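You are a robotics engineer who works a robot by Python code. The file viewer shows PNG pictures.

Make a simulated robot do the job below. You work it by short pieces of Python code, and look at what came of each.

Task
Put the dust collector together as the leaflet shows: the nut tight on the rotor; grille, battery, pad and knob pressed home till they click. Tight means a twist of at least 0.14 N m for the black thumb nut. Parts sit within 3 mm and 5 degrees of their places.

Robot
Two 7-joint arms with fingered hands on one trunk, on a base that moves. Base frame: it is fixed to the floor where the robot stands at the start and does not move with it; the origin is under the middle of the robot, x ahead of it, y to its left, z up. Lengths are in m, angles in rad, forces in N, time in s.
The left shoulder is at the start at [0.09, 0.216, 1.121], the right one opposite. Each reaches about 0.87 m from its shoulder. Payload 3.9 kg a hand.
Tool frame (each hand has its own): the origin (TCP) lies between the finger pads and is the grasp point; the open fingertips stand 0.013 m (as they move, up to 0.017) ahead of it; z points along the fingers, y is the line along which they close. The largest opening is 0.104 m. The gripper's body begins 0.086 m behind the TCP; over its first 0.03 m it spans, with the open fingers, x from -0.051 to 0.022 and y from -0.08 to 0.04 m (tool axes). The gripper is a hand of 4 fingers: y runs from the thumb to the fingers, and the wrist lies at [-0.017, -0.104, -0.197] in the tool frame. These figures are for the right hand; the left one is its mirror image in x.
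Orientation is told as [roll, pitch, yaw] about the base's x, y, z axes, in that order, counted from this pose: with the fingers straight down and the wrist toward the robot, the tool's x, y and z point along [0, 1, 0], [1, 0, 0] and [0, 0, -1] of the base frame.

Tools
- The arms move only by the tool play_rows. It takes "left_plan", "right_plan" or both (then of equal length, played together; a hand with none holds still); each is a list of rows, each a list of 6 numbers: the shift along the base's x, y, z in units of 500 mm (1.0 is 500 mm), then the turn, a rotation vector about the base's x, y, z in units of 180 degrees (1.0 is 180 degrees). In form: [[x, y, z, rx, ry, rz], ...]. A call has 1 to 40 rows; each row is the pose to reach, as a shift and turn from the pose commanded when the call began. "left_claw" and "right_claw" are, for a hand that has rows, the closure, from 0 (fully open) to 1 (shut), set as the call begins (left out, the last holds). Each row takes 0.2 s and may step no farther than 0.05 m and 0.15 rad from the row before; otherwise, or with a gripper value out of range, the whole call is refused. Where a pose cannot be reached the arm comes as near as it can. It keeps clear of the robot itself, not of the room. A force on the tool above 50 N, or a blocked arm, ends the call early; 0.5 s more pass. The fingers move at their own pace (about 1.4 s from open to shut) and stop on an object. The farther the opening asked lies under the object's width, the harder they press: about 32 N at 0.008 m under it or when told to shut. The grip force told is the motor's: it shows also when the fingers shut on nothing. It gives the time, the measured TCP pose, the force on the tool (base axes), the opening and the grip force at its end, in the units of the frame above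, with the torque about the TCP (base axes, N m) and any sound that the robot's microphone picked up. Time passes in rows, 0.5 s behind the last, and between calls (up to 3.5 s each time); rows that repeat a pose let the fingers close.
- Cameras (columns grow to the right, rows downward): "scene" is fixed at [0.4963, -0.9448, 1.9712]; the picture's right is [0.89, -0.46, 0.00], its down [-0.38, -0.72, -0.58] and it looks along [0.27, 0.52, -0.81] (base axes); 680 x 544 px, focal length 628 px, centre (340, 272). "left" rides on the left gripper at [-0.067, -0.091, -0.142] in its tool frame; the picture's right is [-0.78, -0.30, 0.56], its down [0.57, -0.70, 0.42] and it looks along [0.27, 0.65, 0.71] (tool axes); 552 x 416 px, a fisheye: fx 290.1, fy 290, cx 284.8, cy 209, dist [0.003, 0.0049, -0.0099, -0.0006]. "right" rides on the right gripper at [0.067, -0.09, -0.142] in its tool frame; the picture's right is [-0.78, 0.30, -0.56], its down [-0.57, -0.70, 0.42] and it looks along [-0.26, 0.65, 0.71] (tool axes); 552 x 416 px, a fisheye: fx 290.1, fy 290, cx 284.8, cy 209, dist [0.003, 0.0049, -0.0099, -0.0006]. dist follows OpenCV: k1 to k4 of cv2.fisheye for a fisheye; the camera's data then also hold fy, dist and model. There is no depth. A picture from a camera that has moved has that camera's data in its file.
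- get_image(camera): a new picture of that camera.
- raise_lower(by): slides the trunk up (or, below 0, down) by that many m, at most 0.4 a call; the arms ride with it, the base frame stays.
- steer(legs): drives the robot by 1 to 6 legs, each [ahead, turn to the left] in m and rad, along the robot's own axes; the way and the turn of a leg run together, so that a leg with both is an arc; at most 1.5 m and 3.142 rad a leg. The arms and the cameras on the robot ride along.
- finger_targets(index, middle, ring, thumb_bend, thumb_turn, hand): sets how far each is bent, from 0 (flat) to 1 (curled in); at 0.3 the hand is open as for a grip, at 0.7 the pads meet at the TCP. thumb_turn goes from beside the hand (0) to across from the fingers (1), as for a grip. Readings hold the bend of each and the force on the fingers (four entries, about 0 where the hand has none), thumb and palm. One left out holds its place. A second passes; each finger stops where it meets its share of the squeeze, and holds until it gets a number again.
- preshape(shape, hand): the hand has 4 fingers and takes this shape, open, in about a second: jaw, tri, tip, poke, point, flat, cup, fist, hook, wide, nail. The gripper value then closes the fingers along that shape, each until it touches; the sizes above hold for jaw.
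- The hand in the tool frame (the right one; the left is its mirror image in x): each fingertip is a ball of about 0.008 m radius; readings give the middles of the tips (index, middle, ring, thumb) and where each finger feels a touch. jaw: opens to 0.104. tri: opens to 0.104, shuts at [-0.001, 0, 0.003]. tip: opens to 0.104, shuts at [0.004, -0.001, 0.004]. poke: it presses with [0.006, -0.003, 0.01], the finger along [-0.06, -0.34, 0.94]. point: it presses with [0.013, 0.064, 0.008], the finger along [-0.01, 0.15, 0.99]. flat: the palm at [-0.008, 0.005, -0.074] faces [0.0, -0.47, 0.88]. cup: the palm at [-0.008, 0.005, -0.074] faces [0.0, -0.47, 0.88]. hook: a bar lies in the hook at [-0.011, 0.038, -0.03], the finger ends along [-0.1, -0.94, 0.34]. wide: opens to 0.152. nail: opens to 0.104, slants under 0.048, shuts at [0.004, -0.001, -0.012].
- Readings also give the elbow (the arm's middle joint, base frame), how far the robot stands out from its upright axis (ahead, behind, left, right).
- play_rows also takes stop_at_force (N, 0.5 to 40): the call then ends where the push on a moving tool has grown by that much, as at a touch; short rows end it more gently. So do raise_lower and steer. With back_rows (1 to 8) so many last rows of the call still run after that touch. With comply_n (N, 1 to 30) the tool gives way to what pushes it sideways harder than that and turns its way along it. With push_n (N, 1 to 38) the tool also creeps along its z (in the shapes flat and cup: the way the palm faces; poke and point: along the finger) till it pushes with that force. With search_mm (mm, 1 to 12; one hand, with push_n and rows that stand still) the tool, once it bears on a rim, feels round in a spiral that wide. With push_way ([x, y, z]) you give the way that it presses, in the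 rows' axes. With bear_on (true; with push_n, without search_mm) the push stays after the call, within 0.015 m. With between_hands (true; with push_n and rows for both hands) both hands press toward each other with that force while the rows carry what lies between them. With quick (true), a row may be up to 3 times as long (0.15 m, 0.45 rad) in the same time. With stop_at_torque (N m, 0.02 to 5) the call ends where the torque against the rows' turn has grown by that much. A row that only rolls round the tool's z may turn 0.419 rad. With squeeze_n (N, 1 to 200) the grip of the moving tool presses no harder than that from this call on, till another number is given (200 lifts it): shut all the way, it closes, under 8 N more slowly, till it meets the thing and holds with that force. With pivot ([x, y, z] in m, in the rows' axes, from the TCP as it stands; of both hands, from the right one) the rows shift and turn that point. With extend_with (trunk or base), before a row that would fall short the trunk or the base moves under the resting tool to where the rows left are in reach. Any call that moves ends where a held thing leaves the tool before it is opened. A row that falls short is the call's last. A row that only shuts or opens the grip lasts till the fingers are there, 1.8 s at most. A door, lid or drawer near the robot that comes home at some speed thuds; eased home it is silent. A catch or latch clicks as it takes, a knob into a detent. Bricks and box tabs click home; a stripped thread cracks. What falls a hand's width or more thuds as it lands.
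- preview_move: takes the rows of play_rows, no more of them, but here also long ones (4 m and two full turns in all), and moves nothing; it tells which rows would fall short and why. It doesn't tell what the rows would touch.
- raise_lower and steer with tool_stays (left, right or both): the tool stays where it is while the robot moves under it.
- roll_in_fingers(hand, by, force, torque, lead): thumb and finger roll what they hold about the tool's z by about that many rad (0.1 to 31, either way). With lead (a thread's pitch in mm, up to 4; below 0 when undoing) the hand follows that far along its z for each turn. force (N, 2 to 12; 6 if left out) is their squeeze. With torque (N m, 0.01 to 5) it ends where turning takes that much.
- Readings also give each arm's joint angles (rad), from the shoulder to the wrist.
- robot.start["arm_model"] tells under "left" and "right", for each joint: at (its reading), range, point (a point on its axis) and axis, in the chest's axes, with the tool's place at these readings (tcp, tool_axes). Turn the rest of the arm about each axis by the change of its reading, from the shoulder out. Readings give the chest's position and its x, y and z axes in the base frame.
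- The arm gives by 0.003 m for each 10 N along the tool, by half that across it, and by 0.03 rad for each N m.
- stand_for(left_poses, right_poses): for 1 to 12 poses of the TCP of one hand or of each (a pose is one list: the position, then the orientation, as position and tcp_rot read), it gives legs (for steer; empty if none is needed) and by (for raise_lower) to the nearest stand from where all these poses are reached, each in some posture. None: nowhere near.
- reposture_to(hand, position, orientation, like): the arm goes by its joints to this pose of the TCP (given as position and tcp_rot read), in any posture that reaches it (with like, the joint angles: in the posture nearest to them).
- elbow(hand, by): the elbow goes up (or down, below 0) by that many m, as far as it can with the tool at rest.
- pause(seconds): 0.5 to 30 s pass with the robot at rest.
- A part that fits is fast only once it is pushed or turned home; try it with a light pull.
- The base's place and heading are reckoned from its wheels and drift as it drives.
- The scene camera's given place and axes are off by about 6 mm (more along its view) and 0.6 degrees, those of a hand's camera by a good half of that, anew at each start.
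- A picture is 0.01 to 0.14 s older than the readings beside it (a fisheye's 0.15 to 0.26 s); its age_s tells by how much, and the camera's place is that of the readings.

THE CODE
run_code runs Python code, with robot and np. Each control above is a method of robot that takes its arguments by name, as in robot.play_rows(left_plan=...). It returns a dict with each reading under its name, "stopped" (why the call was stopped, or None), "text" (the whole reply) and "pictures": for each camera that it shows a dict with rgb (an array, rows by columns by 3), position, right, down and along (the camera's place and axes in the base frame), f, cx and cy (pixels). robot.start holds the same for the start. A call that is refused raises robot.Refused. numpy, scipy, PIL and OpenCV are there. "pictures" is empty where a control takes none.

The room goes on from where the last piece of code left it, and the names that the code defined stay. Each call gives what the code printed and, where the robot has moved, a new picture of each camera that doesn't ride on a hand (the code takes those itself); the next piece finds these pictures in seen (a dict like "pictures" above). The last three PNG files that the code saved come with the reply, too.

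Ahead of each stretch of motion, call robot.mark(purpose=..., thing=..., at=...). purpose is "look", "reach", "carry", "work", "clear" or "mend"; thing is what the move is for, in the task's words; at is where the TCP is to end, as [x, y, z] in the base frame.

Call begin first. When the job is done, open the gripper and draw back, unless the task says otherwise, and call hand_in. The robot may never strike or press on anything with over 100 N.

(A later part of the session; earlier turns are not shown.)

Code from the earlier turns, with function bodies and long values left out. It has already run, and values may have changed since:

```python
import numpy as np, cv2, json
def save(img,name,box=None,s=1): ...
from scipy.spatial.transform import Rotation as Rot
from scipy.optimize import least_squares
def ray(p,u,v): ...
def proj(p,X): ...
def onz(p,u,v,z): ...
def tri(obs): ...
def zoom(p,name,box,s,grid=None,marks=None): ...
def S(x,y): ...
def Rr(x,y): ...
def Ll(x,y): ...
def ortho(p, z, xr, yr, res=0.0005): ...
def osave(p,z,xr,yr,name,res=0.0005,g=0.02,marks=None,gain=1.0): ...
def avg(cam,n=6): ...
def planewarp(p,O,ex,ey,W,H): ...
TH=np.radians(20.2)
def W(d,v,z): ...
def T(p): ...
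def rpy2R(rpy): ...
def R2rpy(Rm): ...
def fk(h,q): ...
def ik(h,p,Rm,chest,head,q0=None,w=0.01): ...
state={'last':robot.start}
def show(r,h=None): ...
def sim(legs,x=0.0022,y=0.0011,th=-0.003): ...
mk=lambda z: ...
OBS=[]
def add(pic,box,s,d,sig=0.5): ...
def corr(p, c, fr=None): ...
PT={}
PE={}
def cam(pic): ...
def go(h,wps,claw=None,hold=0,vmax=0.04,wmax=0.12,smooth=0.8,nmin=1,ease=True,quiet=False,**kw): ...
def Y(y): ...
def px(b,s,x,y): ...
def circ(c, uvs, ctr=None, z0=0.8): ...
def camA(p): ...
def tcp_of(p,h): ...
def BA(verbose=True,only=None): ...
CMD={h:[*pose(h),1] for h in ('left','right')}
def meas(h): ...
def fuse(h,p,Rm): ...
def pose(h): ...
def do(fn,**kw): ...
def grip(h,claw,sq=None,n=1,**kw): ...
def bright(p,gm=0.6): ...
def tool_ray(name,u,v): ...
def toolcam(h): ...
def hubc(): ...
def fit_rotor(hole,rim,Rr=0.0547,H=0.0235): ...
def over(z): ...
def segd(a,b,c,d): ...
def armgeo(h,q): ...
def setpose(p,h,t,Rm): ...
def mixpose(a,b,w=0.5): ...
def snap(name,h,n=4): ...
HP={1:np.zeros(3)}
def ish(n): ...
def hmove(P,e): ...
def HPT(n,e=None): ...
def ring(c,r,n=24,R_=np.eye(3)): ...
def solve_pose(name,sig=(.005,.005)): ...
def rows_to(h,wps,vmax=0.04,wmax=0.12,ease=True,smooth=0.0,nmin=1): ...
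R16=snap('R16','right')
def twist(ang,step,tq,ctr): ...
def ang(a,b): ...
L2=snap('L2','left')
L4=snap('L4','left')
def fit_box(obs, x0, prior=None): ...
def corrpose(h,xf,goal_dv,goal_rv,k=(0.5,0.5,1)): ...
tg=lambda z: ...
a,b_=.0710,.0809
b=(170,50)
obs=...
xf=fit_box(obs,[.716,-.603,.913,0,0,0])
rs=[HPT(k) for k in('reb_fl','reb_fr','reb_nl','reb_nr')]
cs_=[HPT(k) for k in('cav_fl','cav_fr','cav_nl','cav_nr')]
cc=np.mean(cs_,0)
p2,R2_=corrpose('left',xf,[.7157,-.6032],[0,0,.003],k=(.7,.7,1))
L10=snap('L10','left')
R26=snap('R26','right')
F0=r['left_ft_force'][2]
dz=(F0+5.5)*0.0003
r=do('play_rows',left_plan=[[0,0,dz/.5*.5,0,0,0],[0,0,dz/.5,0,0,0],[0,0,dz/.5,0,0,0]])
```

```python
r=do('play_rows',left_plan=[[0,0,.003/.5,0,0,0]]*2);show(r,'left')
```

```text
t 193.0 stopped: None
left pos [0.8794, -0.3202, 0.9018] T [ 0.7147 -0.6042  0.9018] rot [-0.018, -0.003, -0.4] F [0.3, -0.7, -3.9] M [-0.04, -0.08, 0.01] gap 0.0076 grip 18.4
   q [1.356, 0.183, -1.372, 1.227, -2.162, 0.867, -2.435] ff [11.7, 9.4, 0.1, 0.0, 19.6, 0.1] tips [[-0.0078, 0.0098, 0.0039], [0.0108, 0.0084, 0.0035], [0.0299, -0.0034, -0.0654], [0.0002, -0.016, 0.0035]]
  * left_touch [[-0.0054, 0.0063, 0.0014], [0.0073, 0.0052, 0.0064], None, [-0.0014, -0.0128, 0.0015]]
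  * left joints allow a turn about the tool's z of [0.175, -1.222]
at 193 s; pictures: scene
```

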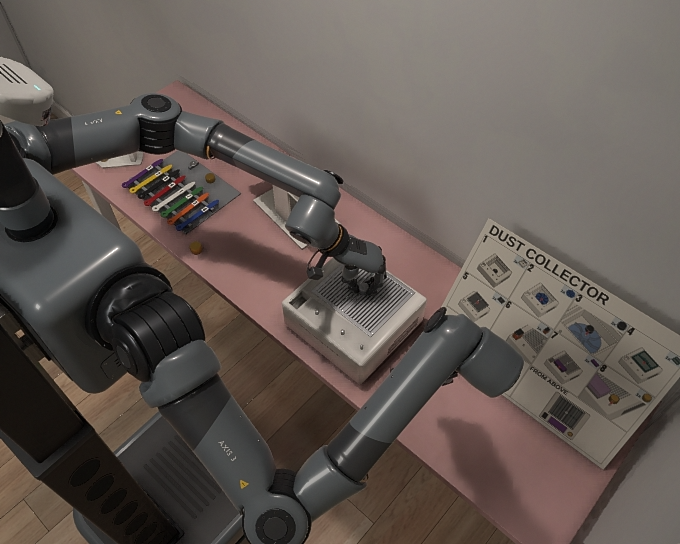

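```python
robot.mark(purpose='clear',thing='grille',at=[0.86,-0.25,1.03])
r=grip('left',0.62,n=3)
def vline(c,u,P):
    s=least_squares(lambda z:proj(c,[P[0],P[1],z[0]])[0]-u,[P[2]-.02]);return s.x[0],s.fun
c=cam('L2');Pd=onz(c,*px((352,0),5,859,680),0.888);print('well d',T(Pd),vline(c,np.array(px((352,0),5,848,775)),Pd))
for nm,b,s_,qs in (('R16',(40,80),3.5,[(28,90),(291,85),(303,221),(20,243)]),('R8',(40,100),4,[(77,72),(365,66),(387,211),(84,238)]),('R14',(0,0),2,[(104,277),(238,269),(246,341),(106,356)])):
    if nm=='R16': continue
    print(nm,[np.round(T(onz(cam(nm),*px(b,s_,*q),0.889)),4) for q in qs])
print([T(PT[k]) for k in('well_a','well_b','well_c')])
c=cam('sc1')
print('stand TL',T(onz(c,*px((90,70),7,1052,538),0.961)))
pad=[T(onz(c,*px((90,70),7,*q),0.828)) for q in [(845,497),(915,445),(1130,553),(1055,610)]];print(pad,np.mean(pad,0))
print('pad foot',[T(onz(c,*px((90,70),7,*q),0.80)) for q in [(850,562),(1063,670),(1118,620)]])
zoom(bright(R16,.8),'a.png',(40,90,150,170),10,10)
zoom(bright(L2,.8),'l.png',(480,110,552,220),9,10)
```

```text
t 194.8 stopped: None
left pos [0.8803, -0.3188, 0.9043] T [ 0.7161 -0.6032  0.9043] rot [-0.02, -0.003, -0.4] F [-0.2, 1.4, -0.8] M [0.02, 0.0, 0.0] gap 0.0413 grip 0.0
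   q [1.356, 0.185, -1.372, 1.229, -2.159, 0.869, -2.436] ff [0.0, 0.1, 0.0, 0.1, 0.0, 0.0] tips [[-0.0087, 0.028, 0.0043], [0.0114, 0.0272, 0.0038], [0.0299, -0.0067, -0.0532], [0.0001, -0.0286, 0.0029]]
  * left_mean force [0.21, -0.55, -1.19]
  * right_mean force [0.18, -0.03, 0.13]
  * left joints allow a turn about the tool's z of [0.175, -1.222]
well d [ 0.6322 -0.5299  0.888 ] (np.float64(0.8661369307198459), array([-0.1199, -0.0166]))
R8 [array([ 0.5922, -0.5057,  0.889 ]), array([ 0.6335, -0.5069,  0.889 ]), array([ 0.6333, -0.532 ,  0.889 ]), array([ 0.5935, -0.5324,  0.889 ])]
R14 [array([ 0.5925, -0.5071,  0.889 ]), array([ 0.6344, -0.5072,  0.889 ]), array([ 0.634 , -0.5328,  0.889 ]), array([ 0.5933, -0.5332,  0.889 ])]
[array([ 0.5922, -0.5066,  0.8901]), array([ 0.6334, -0.5078,  0.8903]), array([ 0.5929, -0.5323,  0.8889])]
stand TL [ 0.7913 -0.1559  0.961 ]
[array([0.8393, 0.0372, 0.828 ]), array([0.8762, 0.0395, 0.828 ]), array([ 0.8911, -0.0645,  0.828 ]), array([ 0.8517, -0.0663,  0.828 ])] [ 0.8645 -0.0135  0.828 ]
pad foot [array([0.8339, 0.0351, 0.8   ]), array([ 0.8495, -0.0678,  0.8   ]), array([ 0.8815, -0.0635,  0.8   ])]
at 195 s; pictures: scene, a.png, l.png
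```

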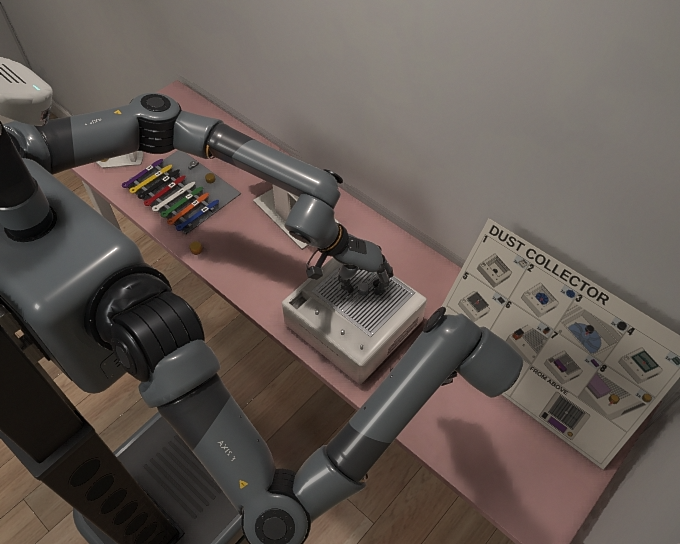

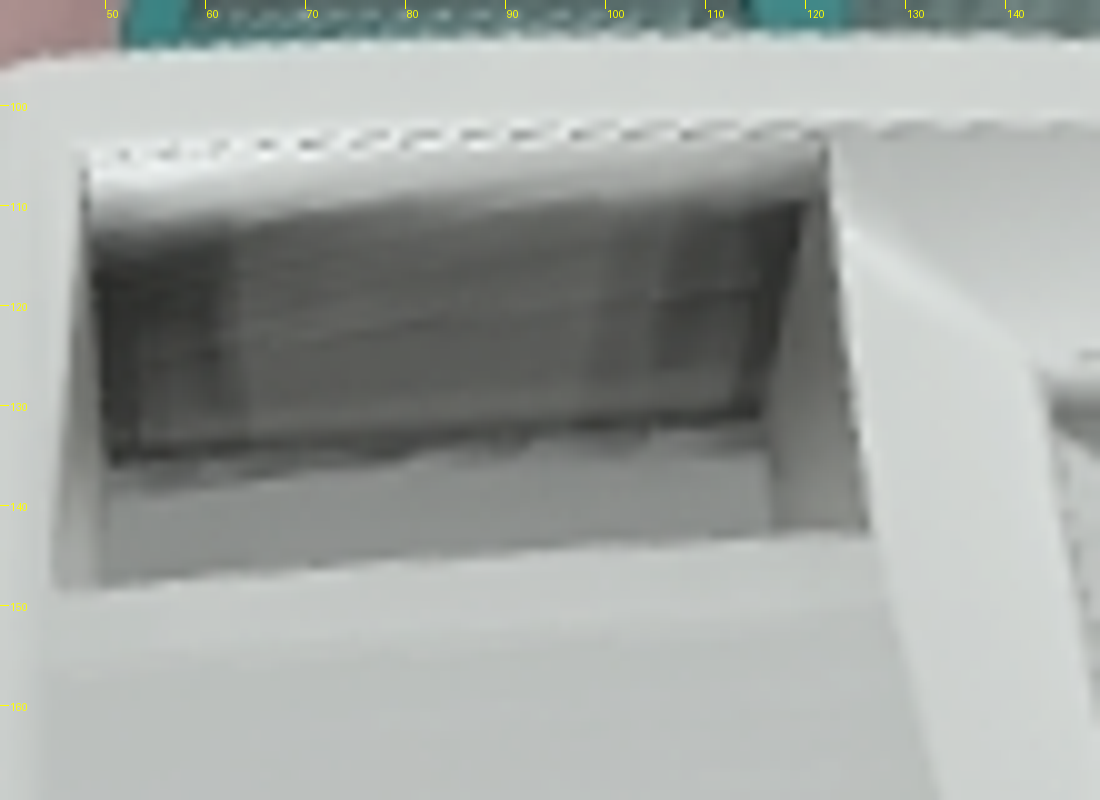

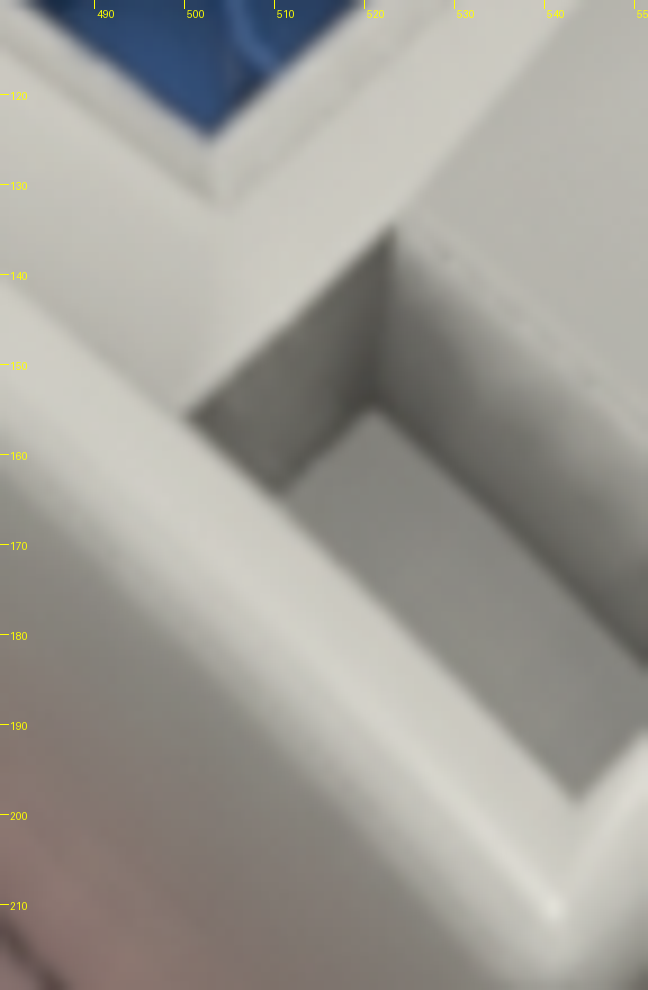

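```python
def go2(wl,wr,cl=None,cr=None,**kw):
    a=rows_to('left',wl,**kw);b=rows_to('right',wr,**kw);n=max(len(a),len(b))
    a=rows_to('left',wl,nmin=n,**kw);b=rows_to('right',wr,nmin=n,**kw)
    args=dict(left_plan=a,right_plan=b);pv=robot.preview_move(**args)['text'];assert pv.startswith('every'),pv
    if cl is not None: args['left_claw']=cl
    if cr is not None: args['right_claw']=cr
    r=do('play_rows',**args);show(r);return r
bc=np.mean([PT[k] for k in('b1','b2','b3','b4')],0)
by=np.mean([ang(PT['b1'],PT['b2']),ang(PT['b4'],PT['b3']),ang(PT['b1'],PT['b4'])+np.pi/2,ang(PT['b2'],PT['b3'])+np.pi/2]);print(T(bc),by)
robot.mark(purpose='reach',thing='battery',at=[float(bc[0]),float(bc[1]),0.84])
r=do('preshape',shape='tri',hand='right')
CMD['left']=[*meas('left'),1]
p,_=pose('left')
offb=np.array([-.001,0,0]);Rb=Y(by)
wl=[(p+[0,0,.06],None),(W(.70,-.50,1.04),Y(-.55)),(W(.78,-.14,1.05),Y(0.05)),(W(.85,-.02,1.02),Y(.15)),(W(.862,-.014,.925),Y(.15))]
wr=[(np.r_[bc[:2],.96]-Rb@offb,Rb),(np.r_[bc[:2],.895]-Rb@offb,Rb)]
r=go2(wl,wr,cl=0.35,cr=0.42,vmax=0.04,smooth=0.9)
state['epoch']=3;HP[3]=HP[2].copy()
L11=snap('L11','left');save(bright(L11,.8)['rgb'],'l.png',None,2)
R27=snap('R27','right');zoom(bright(R27,.8),'r.png',(40,20,360,380),3,20,proj(cam('R27'),[HPT(k) for k in('stud1','stud2','stud3','v1','v2','v3','v4')]+[PT[k] for k in('b1','b2','b3','b4')]))
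```

```text
[ 0.6396 -0.7692  0.8447] 1.1951203065626375
t 200.9 stopped: None
left pos [0.8145, 0.284, 0.9244] T [ 0.8625 -0.0147  0.9244] rot [0.003, 0.001, 0.503] F [-0.1, -0.3, 0.0] M [0.02, -0.02, -0.02] gap 0.0637 grip 0.0
   q [1.018, 1.307, -1.229, 1.386, -1.911, 0.726, -2.519] ff [0.0, 0.0, 0.1, 0.1, 0.0, 0.1] tips [[-0.0109, 0.0402, 0.0036], [0.0108, 0.0406, 0.004], [0.0299, -0.0067, -0.0532], [0.0, -0.0421, 0.0024]]
right pos [0.8648, -0.4994, 0.8954] T [ 0.6392 -0.7673  0.8954] rot [-0.003, -0.004, 1.539] F [0.8, -0.1, -0.1] M [0.0, 0.0, 0.0] gap 0.0605 grip 0.1
   q [-0.215, 0.801, 0.318, 1.958, 1.456, -1.555, -1.072] ff [0.1, 0.1, 0.0, 0.0, 0.0, 0.0] tips [[0.0103, 0.0368, 0.004], [-0.011, 0.0386, 0.0035], [-0.0303, -0.0072, -0.0539], [0.0001, -0.0387, 0.0034]]
  * left joints allow a turn about the tool's z of [0.175, -2.094]
  * right joints allow a turn about the tool's z of [3.142, -2.618]
at 201 s; pictures: scene, l.png, r.png
```

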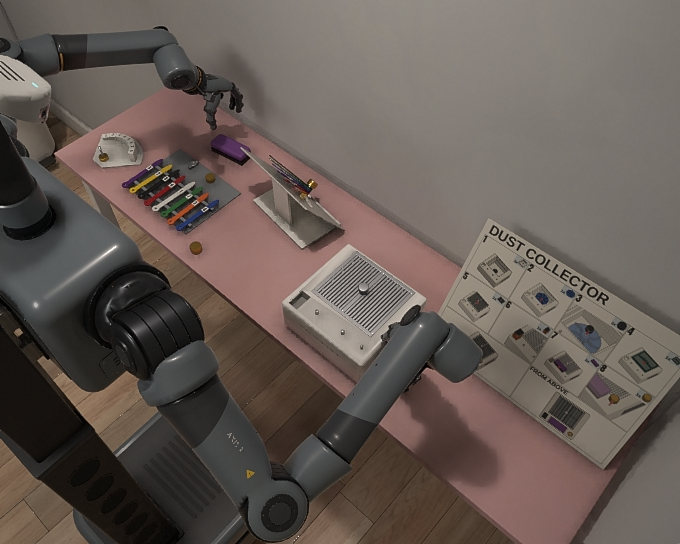

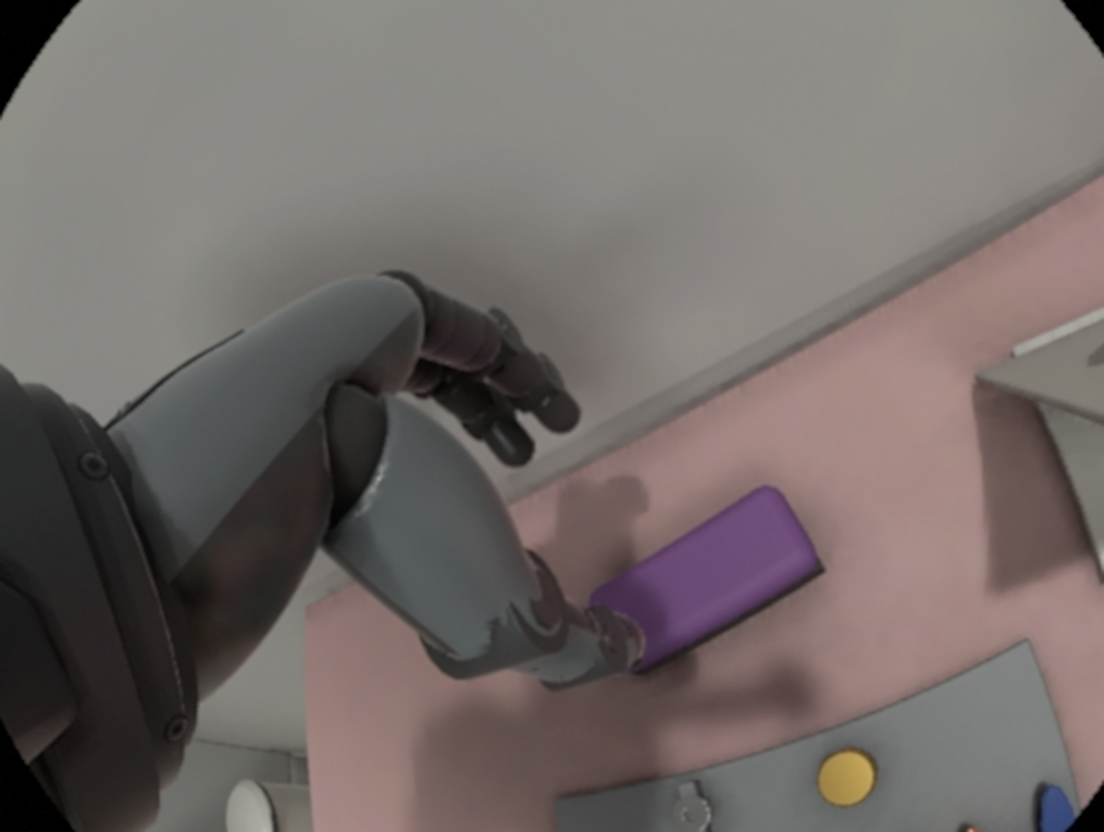

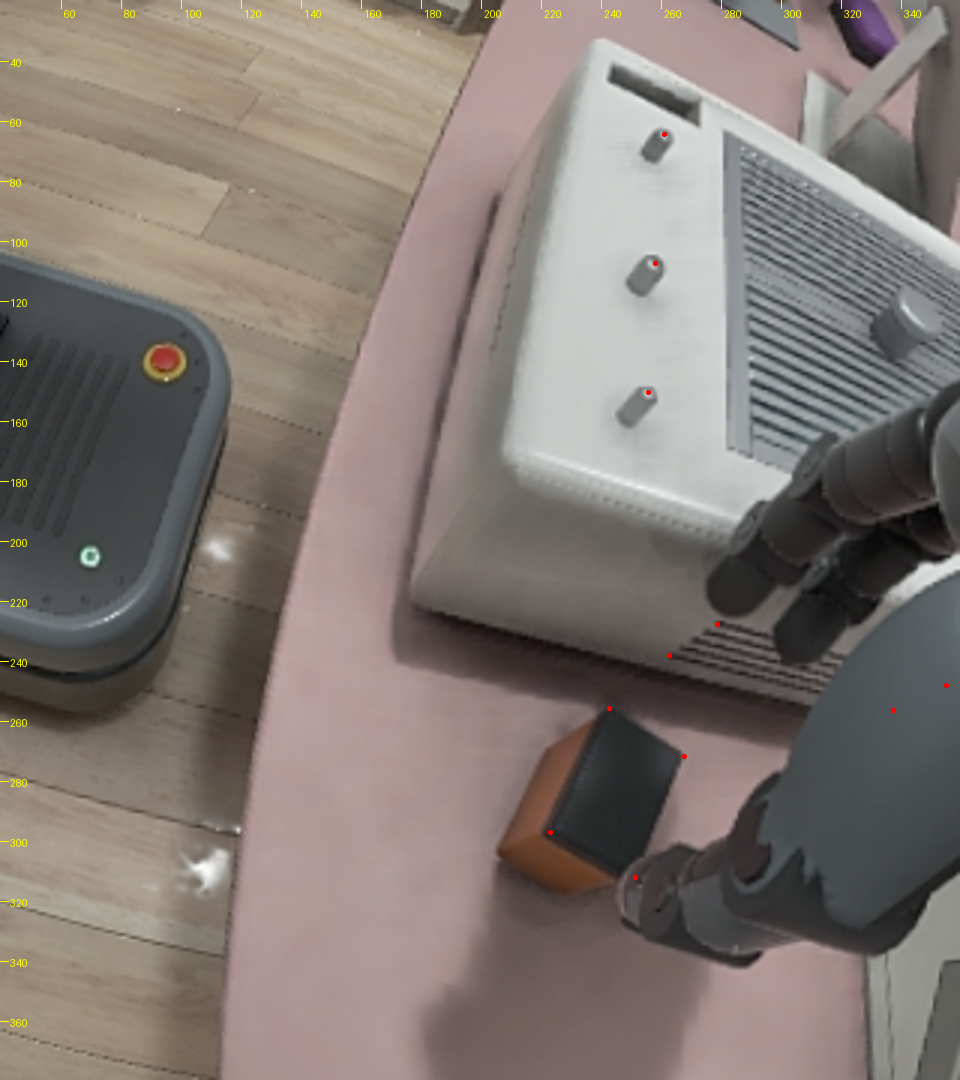

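```python
tc=toolcam('right');b=(40,20)
for q in [(708,585),(752,503),(800,458),(828,434),(900,412),(955,383)]:
    o,d=ray(tc,*px(b,3,*q))
    for X in (.016,):
        P=o+d*(X-o[0])/d[0];w=np.r_[bc[:2],.841]+Rb@(P-offb);print(np.round(P,4),np.round(T(w),4))
c=cam('R27');print('housing edge',[T(onz(c,*px(b,3,*q),0.886)) for q in[(520,478),(620,510),(720,540)]])
```

```text
[0.016  0.036  0.0061] [ 0.637  -0.7295  0.8349]
[0.016  0.0622 0.0008] [ 0.6466 -0.7051  0.8402]
[ 0.016   0.0654 -0.018 ] [ 0.6478 -0.7021  0.859 ]
[ 0.016   0.0659 -0.0287] [ 0.648  -0.7016  0.8697]
[ 0.016   0.0476 -0.0583] [ 0.6413 -0.7187  0.8993]
[ 0.016   0.0418 -0.0749] [ 0.6391 -0.7241  0.9159]
housing edge [array([ 0.589 , -0.7141,  0.886 ]), array([ 0.6149, -0.7136,  0.886 ]), array([ 0.6436, -0.7124,  0.886 ])]
at 201 s; pictures: none, as the robot has not moved
```

```python
c=cam('R22');t,Rm=L4['tcp'];b=(120,30)
for nm,q in dict(tip=(715,385),tipb=(750,415),dip=(800,385),pip=(872,368),pip2=(880,345),mcp=(985,255),mcp2=(990,230),pipc=(848,345),mcpc=(950,240)).items():
    o,d=ray(c,*px(b,5,*q));o=Rm.T@(o-t);d=Rm.T@d;print(nm,np.round(o+d*(-.011-o[0])/d[0],4))
print(L4['tips'])
```

```text
tip [-0.011   0.0016 -0.0047]
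tipb [-0.011   0.0187  0.0033]
dip [-0.011   0.0256 -0.0127]
pip [-0.011   0.0419 -0.0261]
pip2 [-0.011  0.038 -0.035]
mcp [-0.011   0.0434 -0.0758]
mcp2 [-0.011   0.0383 -0.0837]
pipc [-0.011   0.029  -0.0316]
mcpc [-0.011   0.0304 -0.0761]
[[-0.0081  0.0088  0.0041]
 [ 0.0102  0.0091  0.0038]
 [ 0.0303 -0.0039 -0.064 ]
 [ 0.     -0.0137  0.0021]]
at 201 s; pictures: none, as the robot has not moved
```

```python
tg=lambda z:np.r_[bc[:2],z]-Rb@np.array([-.001,0.0003,0])
r=go('right',[(tg(.866),Rb)],claw=0.59,vmax=0.012,quiet=True)
r=go('right',[(tg(.8395),Rb)],vmax=0.005,ease=False,stop_at_force=2)
R28=snap('R28','right');zoom(bright(R28,.6),'r.png',(200,170,360,350),6,20)
```

```text
t 203.9 stopped: None
right pos [0.8652, -0.5025, 0.8376] T [ 0.6385 -0.7703  0.8376] rot [0.0, 0.0, 1.544] F [0.6, -0.1, -0.5] M [0.01, 0.01, -0.02] gap 0.0428 grip 0.1
   q [-0.208, 0.761, 0.227, 1.852, 1.395, -1.478, -1.175] ff [0.1, 0.1, 0.0, 0.0, 0.1, 0.0] tips [[0.0081, 0.0289, 0.0045], [-0.0111, 0.0284, 0.0039], [-0.0294, -0.007, -0.0534], [0.0007, -0.0303, 0.0031]]
  * right joints allow a turn about the tool's z of [2.793, -2.443]
at 204 s; pictures: scene, r.png
```

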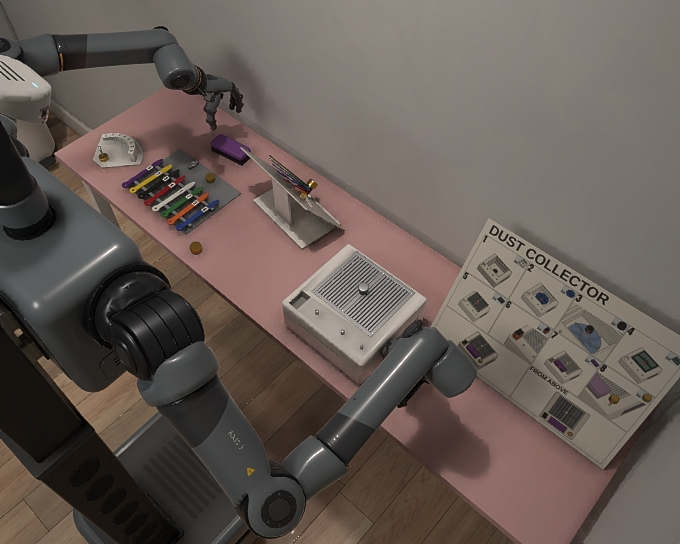

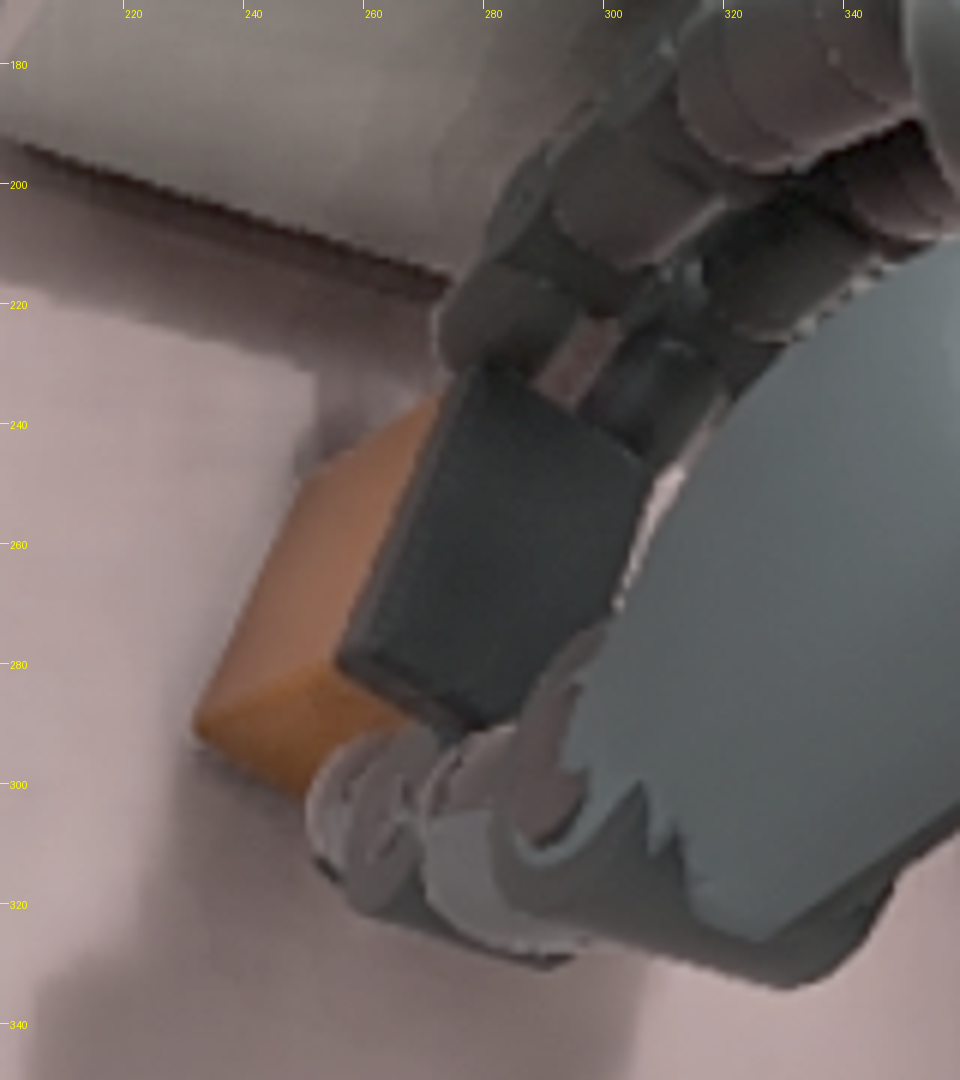

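```python
r=grip('right',1,18,n=6)
assert r['right_gripper_force']>8 and 0.028<r['right_finger_gap']<0.043
R29=snap('R29','right')
robot.mark(purpose='carry',thing='battery',at=[0.755,-0.276,0.905])
wc=W(.6133,-.5195,0);p,Rm=pose('right');Rw=Y(R2rpy(Rm)[2]-TH-by+0.003)
offb=np.array([0,-.001,0]);tg=lambda z:np.r_[wc[:2],z]-Rw@offb
wps=[(p+[0,0,.06],None),(W(.636,-.76,.965),Y(1.1)),(W(.62,-.58,.975),Y(.25)),(tg(.97),Rw),(tg(.945),Rw)]
pv=robot.preview_move(right_plan=rows_to('right',wps,0.035,0.12,smooth=.7))['text'];print(pv)
if pv.startswith('every'):
    r=go('right',wps,vmax=0.035,smooth=.7)
    R30=snap('R30','right');save(bright(R30,.8)['rgb'],'r.png',None,2)
```

```text
t 205.7 stopped: None
right pos [0.8652, -0.5024, 0.8377] T [ 0.6385 -0.7703  0.8377] rot [0.0, 0.0, 1.544] F [1.0, -0.4, 0.2] M [-0.02, -0.03, 0.0] gap 0.034 grip 18.1
   q [-0.208, 0.761, 0.227, 1.852, 1.395, -1.478, -1.173] ff [9.4, 8.5, 0.0, 0.0, 17.5, 0.1] tips [[0.009, 0.0248, 0.0037], [-0.0106, 0.0254, 0.0037], [-0.0298, -0.0057, -0.0628], [0.0006, -0.0258, 0.0036]]
  * left_mean force [-0.01, 0.19, 0.06]
  * right_mean force [-0.29, 0.14, 0.25]
  * right_touch [[0.0094, 0.0199, 0.0037], [-0.0115, 0.0204, 0.0038], None, [-0.0004, -0.0197, 0.0033]]
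  * right joints allow a turn about the tool's z of [2.793, -2.443]
right hand would fall short: row 10, 11, 12, 13, 14, 15, 16 (row 10: the arm would meet the robot's body; short by 0.022 m and 0.105 rad; another posture of the arm reaches the last pose; with extend_with the robot looks for a place from which the rows are in reach)
right fingertips at the last pose, as now bent (base frame): [[0.776, -0.258, 0.941], [0.783, -0.277, 0.941], [0.761, -0.306, 1.008], [0.731, -0.284, 0.942]]
at 206 s; pictures: scene
```

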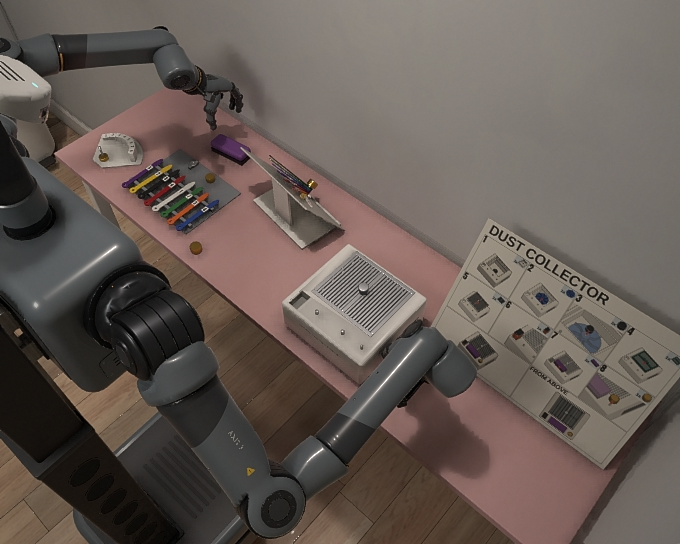

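```python
for dz in (0.06,0.09,0.12,0.15):
    D=np.array([0,0,-dz])
    wps=[(W(.638,-.77,.96)+D,Y(1.15)),(W(.62,-.58,.965)+D,Y(.25)),(tg(.96)+D,Rw),(tg(.90)+D,Rw),(tg(.97)+D,Rw)]
    print(dz,robot.preview_move(right_plan=rows_to('right',wps,0.035,0.12,smooth=.7))['text'].split('\n')[0])
    wl=[(W(.862,-.014,.82)+D,Y(.15)),(W(.84,-.02,1.03)+D,Y(.15)),(W(.62,-.4,1.0)+D,Y(0)),(W(.614,-.604,.95)+D,Y(0)),(W(.614,-.604,.91)+D,Y(0)),(W(.6,-.3,.97)+D,Y(-0.2)),(W(.589,-.199,.815)+D,Y(-.3)),(W(.6,-.3,.97)+D,Y(-0.2)),(W(.614,-.689,.97)+D,Y(-.8)),(W(.614,-.689,.91)+D,Y(-.8))]
    print('   left',robot.preview_move(left_plan=rows_to('left',wl,vmax=0.3,wmax=1,ease=False,nmin=38))['text'].split('\n')[0])
```

```text
0.06 every row is in reach
   left every row is in reach
0.09 every row is in reach
   left every row is in reach
0.12 every row is in reach
   left left hand would fall short: row 26, 29 (row 26: joint 5 at its end (1 is at the shoulder); short by 0.033 m and 0.017 rad; another posture of the arm reaches the last pose; with extend_with the robot looks for a place from which the rows are in reach)
0.15 every row is in reach
   left left hand would fall short: row 26, 27, 28, 29, 38 (row 26: joint 5 at its end (1 is at the shoulder); short by 0.045 m and 0.035 rad; the last pose is in reach with the trunk moved by -0.05 m; with extend_with the robot looks for a place from which the rows are in reach)
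at 206 s; pictures: scene
```

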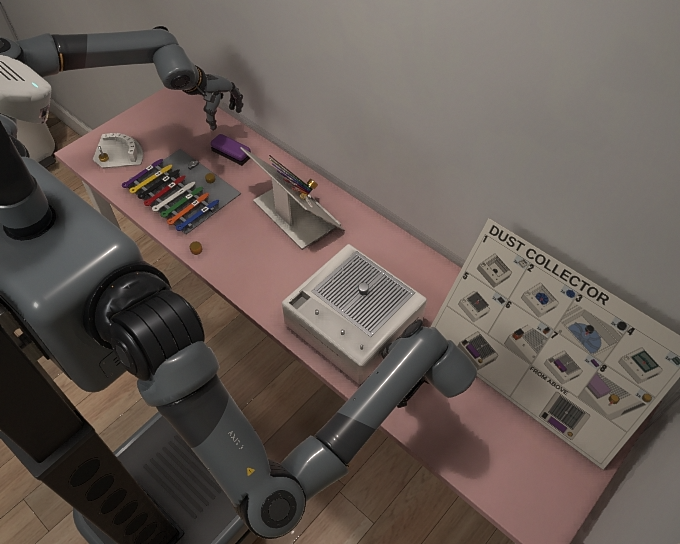

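```python
L11=snap('L11','left',6)
r=do('raise_lower',by=0.075);show(r,'right')
p,Rm=pose('right')
wps=[(W(.638,-.768,.962),Y(1.15)),(W(.62,-.58,.968),Y(.25)),(tg(.962),Rw),(tg(.943),Rw)]
pv=robot.preview_move(right_plan=rows_to('right',wps,0.035,0.12,smooth=.7))['text'];print(pv)
if pv.startswith('every'):
    r=go('right',wps,vmax=0.035,smooth=.7)
    R30=snap('R30','right');save(bright(R30,.8)['rgb'],'r.png',None,2)
```

```text
t 207.2 stopped: None
right pos [0.866, -0.5011, 0.912] T [ 0.6397 -0.7693  0.912 ] rot [0.0, 0.0, 1.544] F [-0.4, 0.6, -0.7] M [0.02, 0.0, 0.03] gap 0.0339 grip 18.3
   q [-0.208, 0.759, 0.234, 1.857, 1.395, -1.487, -1.169] ff [9.1, 8.4, 0.0, 0.0, 17.5, 0.0] tips [[0.009, 0.0248, 0.0037], [-0.0106, 0.0254, 0.0037], [-0.0307, -0.0048, -0.0635], [0.0006, -0.0258, 0.0036]]
  * right_touch [[0.0086, 0.0197, 0.0043], [-0.0113, 0.0196, 0.0043], None, [0.0003, -0.0202, 0.0028]]
every row is in reach
right fingertips at the last pose, as now bent (base frame): [[0.775, -0.259, 0.941], [0.782, -0.277, 0.941], [0.761, -0.306, 1.009], [0.731, -0.285, 0.942]]
t 210.3 stopped: None
right pos [0.754, -0.2755, 0.9443] T [ 0.6125 -0.5189  0.9443] rot [0.0, 0.003, 0.359] F [0.0, -0.4, -1.5] M [0.0, 0.05, -0.01] gap 0.0334 grip 17.9
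   q [-0.41, 0.236, -0.564, 2.365, -0.305, -1.33, 0.489] ff [9.0, 7.8, 0.0, 0.0, 17.0, 0.0] tips [[0.009, 0.0248, 0.0037], [-0.0106, 0.0254, 0.0037], [-0.0299, -0.0043, -0.0654], [0.0006, -0.0258, 0.0036]]
  * right_touch [[0.0092, 0.0199, 0.0034], [-0.0112, 0.0189, 0.0039], None, [0.0001, -0.0194, 0.0033]]
  * right joints allow a turn about the tool's z of [0.698, -4.712]
at 210 s; pictures: scene, r.png
```

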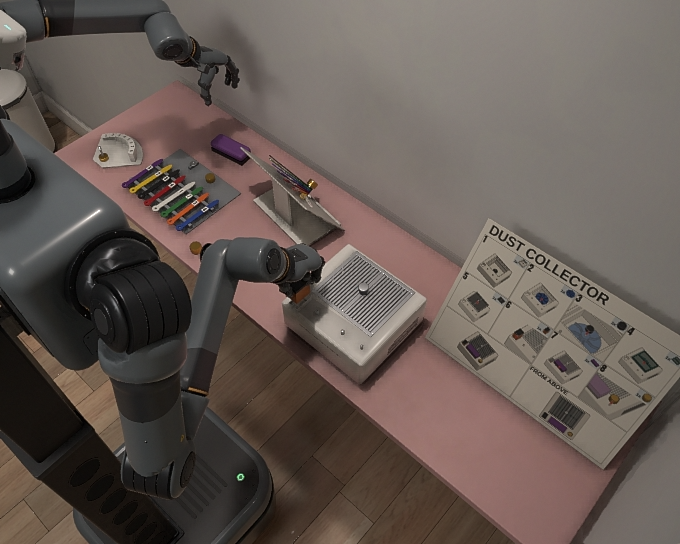

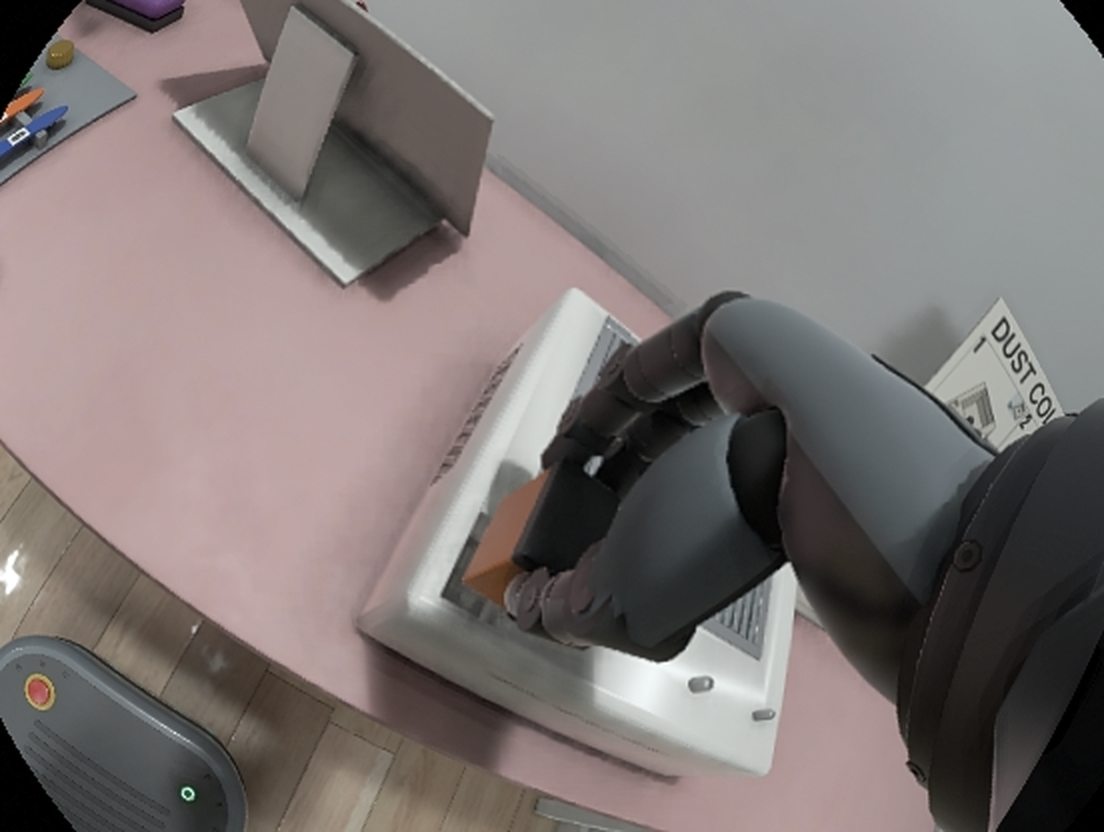

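```python
R30=snap('R30','right',8);c=cam('R30')
wl_=[W(.6133+i*.0205,-.5195+j*.013,.889) for i,j in((1,1),(1,-1),(-1,-1),(-1,1))]
t,Rm=R30['tcp']
bl=[t+Rm@np.array([i*.0127,j*.0195,z]) for z in(-.007,.038) for i,j in((1,1),(1,-1),(-1,-1),(-1,1))]
zoom(bright(R30,.55),'r.png',(205,210,325,330),9,10,np.vstack([proj(c,wl_),proj(c,bl)]))
zoom(bright(R30,1),'a.png',(150,120,410,400),4,20,proj(c,[HPT(k) for k in('stud2','stud3','reb_fl','reb_nr')]+[PT['stand']]))
sc3=avg('scene',6);zoom(sc3,'l.png',(270,250,350,330),10,10)
```

```text
at 210 s; pictures: r.png, a.png, l.png
```

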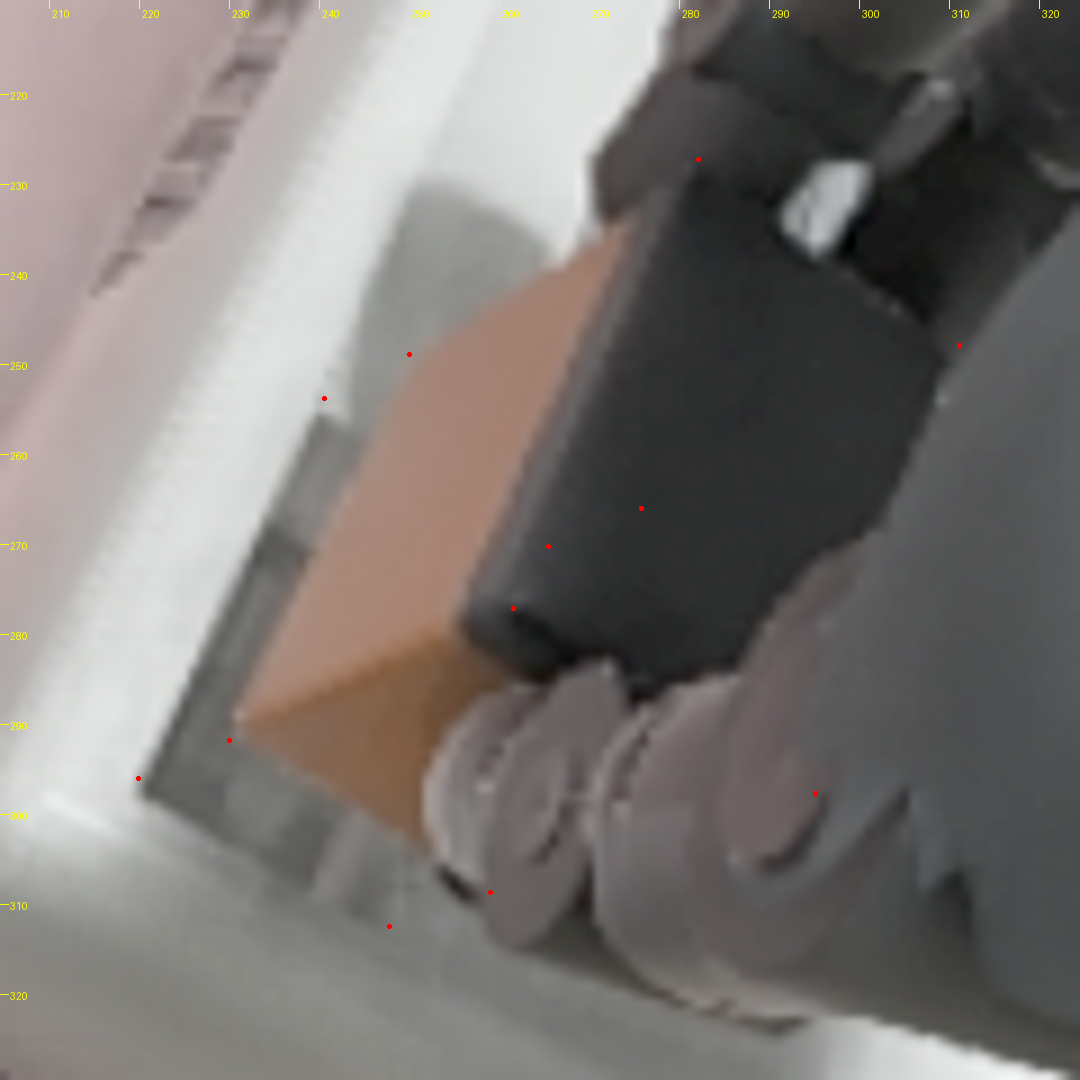

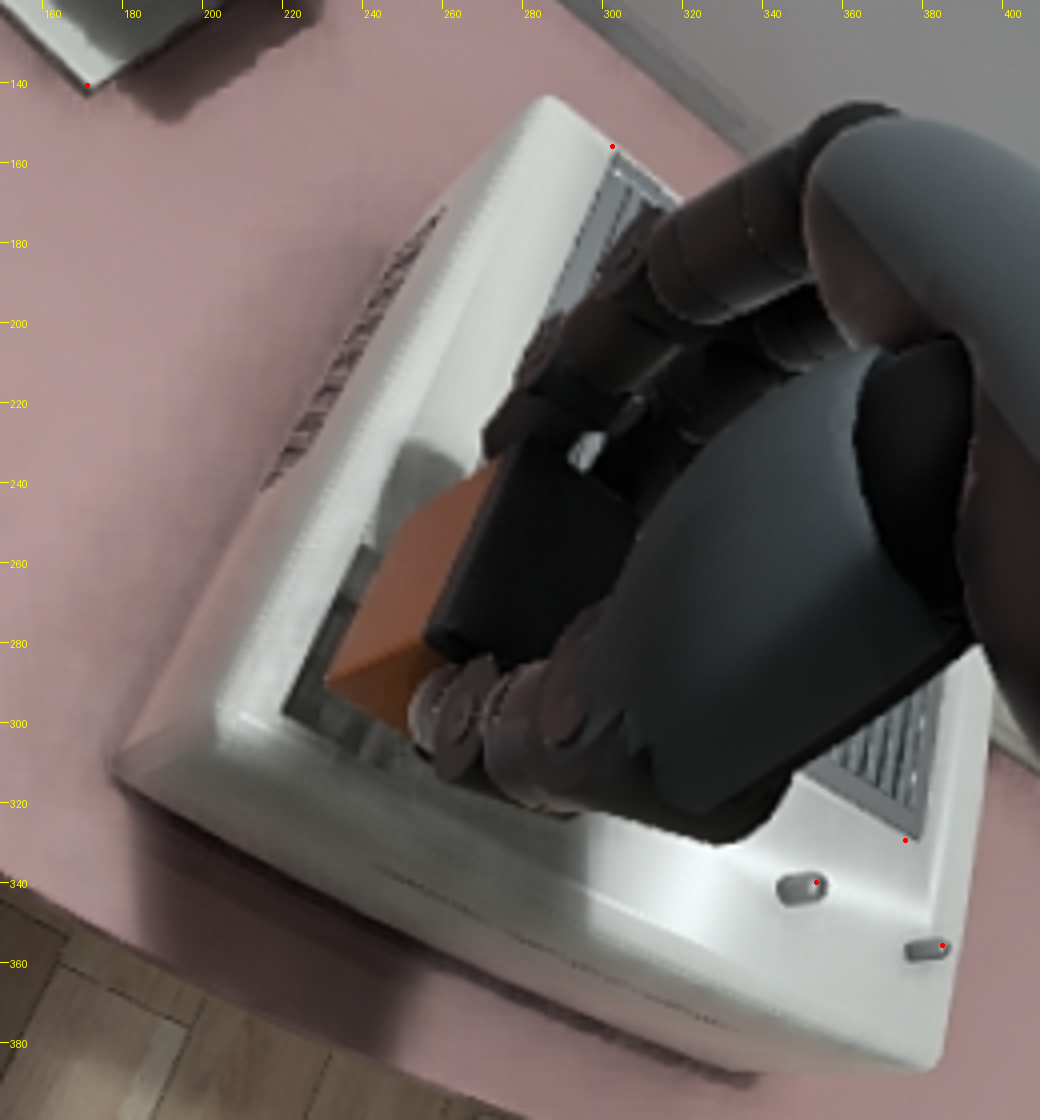

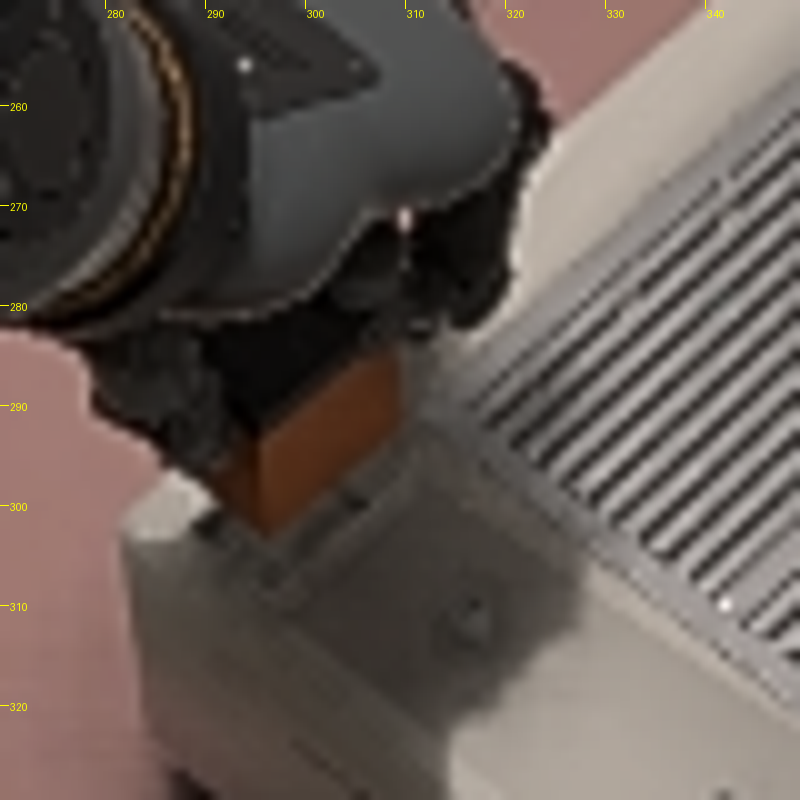

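```python
tc=toolcam('right');b=(205,210);zt=R30['tcp'][0][2]-0.889
A=onz(tc,*px(b,9,319,412),zt);B=onz(tc,*px(b,9,138,795),zt);print('well left corners',A,B)
A2=onz(tc,*px(b,9,412,362),.038);B2=onz(tc,*px(b,9,232,728),.038);print('battery',A2,B2)
dx=((A[0]+B[0])/2-.0132)-((A2[0]+B2[0])/2-.0124);dy=(A[1]+B[1])/2-(A2[1]+B2[1])/2
dyaw=np.arctan2(A[0]-B[0],A[1]-B[1])-np.arctan2(A2[0]-B2[0],A2[1]-B2[1]);print(dx,dy,dyaw)
p,Rm=pose('right');p2=p+Rm@np.array([dx,dy,0]);R2_=Rot.from_euler('z',dyaw*.5).as_matrix()@Rm
r=go('right',[(np.r_[p2[:2],.934],R2_),(np.r_[p2[:2],.899],R2_)],vmax=0.004,ease=False,smooth=0,stop_at_force=3)
R31=snap('R31','right');zoom(bright(R31,.55),'r.png',(205,210,325,330),9,10)
```

```text
well left corners [0.0129 0.0196 0.0554] [ 0.0127 -0.0213  0.0554]
battery [0.0122 0.0191 0.038 ] [ 0.013  -0.0185  0.038 ]
-0.0005372356999999873 -0.0011234316397028682 0.024932272120542668
t 212.1 stopped: stopped in row 7 (right hand): the force on the tool changed by as much as was asked; the commanded pose now lies on the row's line, as far along as the tool got
right pos [0.7539, -0.2756, 0.9274] T [ 0.6124 -0.519   0.9274] rot [-0.002, 0.004, 0.368] F [0.2, 0.6, -2.2] M [0.0, 0.02, 0.02] gap 0.0334 grip 18.1
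   q [-0.428, 0.246, -0.56, 2.325, -0.3, -1.269, 0.494] ff [9.3, 7.8, 0.0, 0.0, 17.3, 0.0] tips [[0.009, 0.0248, 0.0037], [-0.0106, 0.0254, 0.0037], [-0.0299, -0.0043, -0.0654], [0.0006, -0.0258, 0.0036]]
  * right_touch [[0.0089, 0.0192, 0.0039], [-0.0111, 0.0196, 0.0041], None, [-0.0004, -0.021, 0.0029]]
  * right joints allow a turn about the tool's z of [0.698, -5.411]
  * stopped in row 7 (right hand) the force on the tool changed by as much as was asked; the commanded pose now lies on the row's line, as far along as the tool got
at 212 s; pictures: scene, r.png
```

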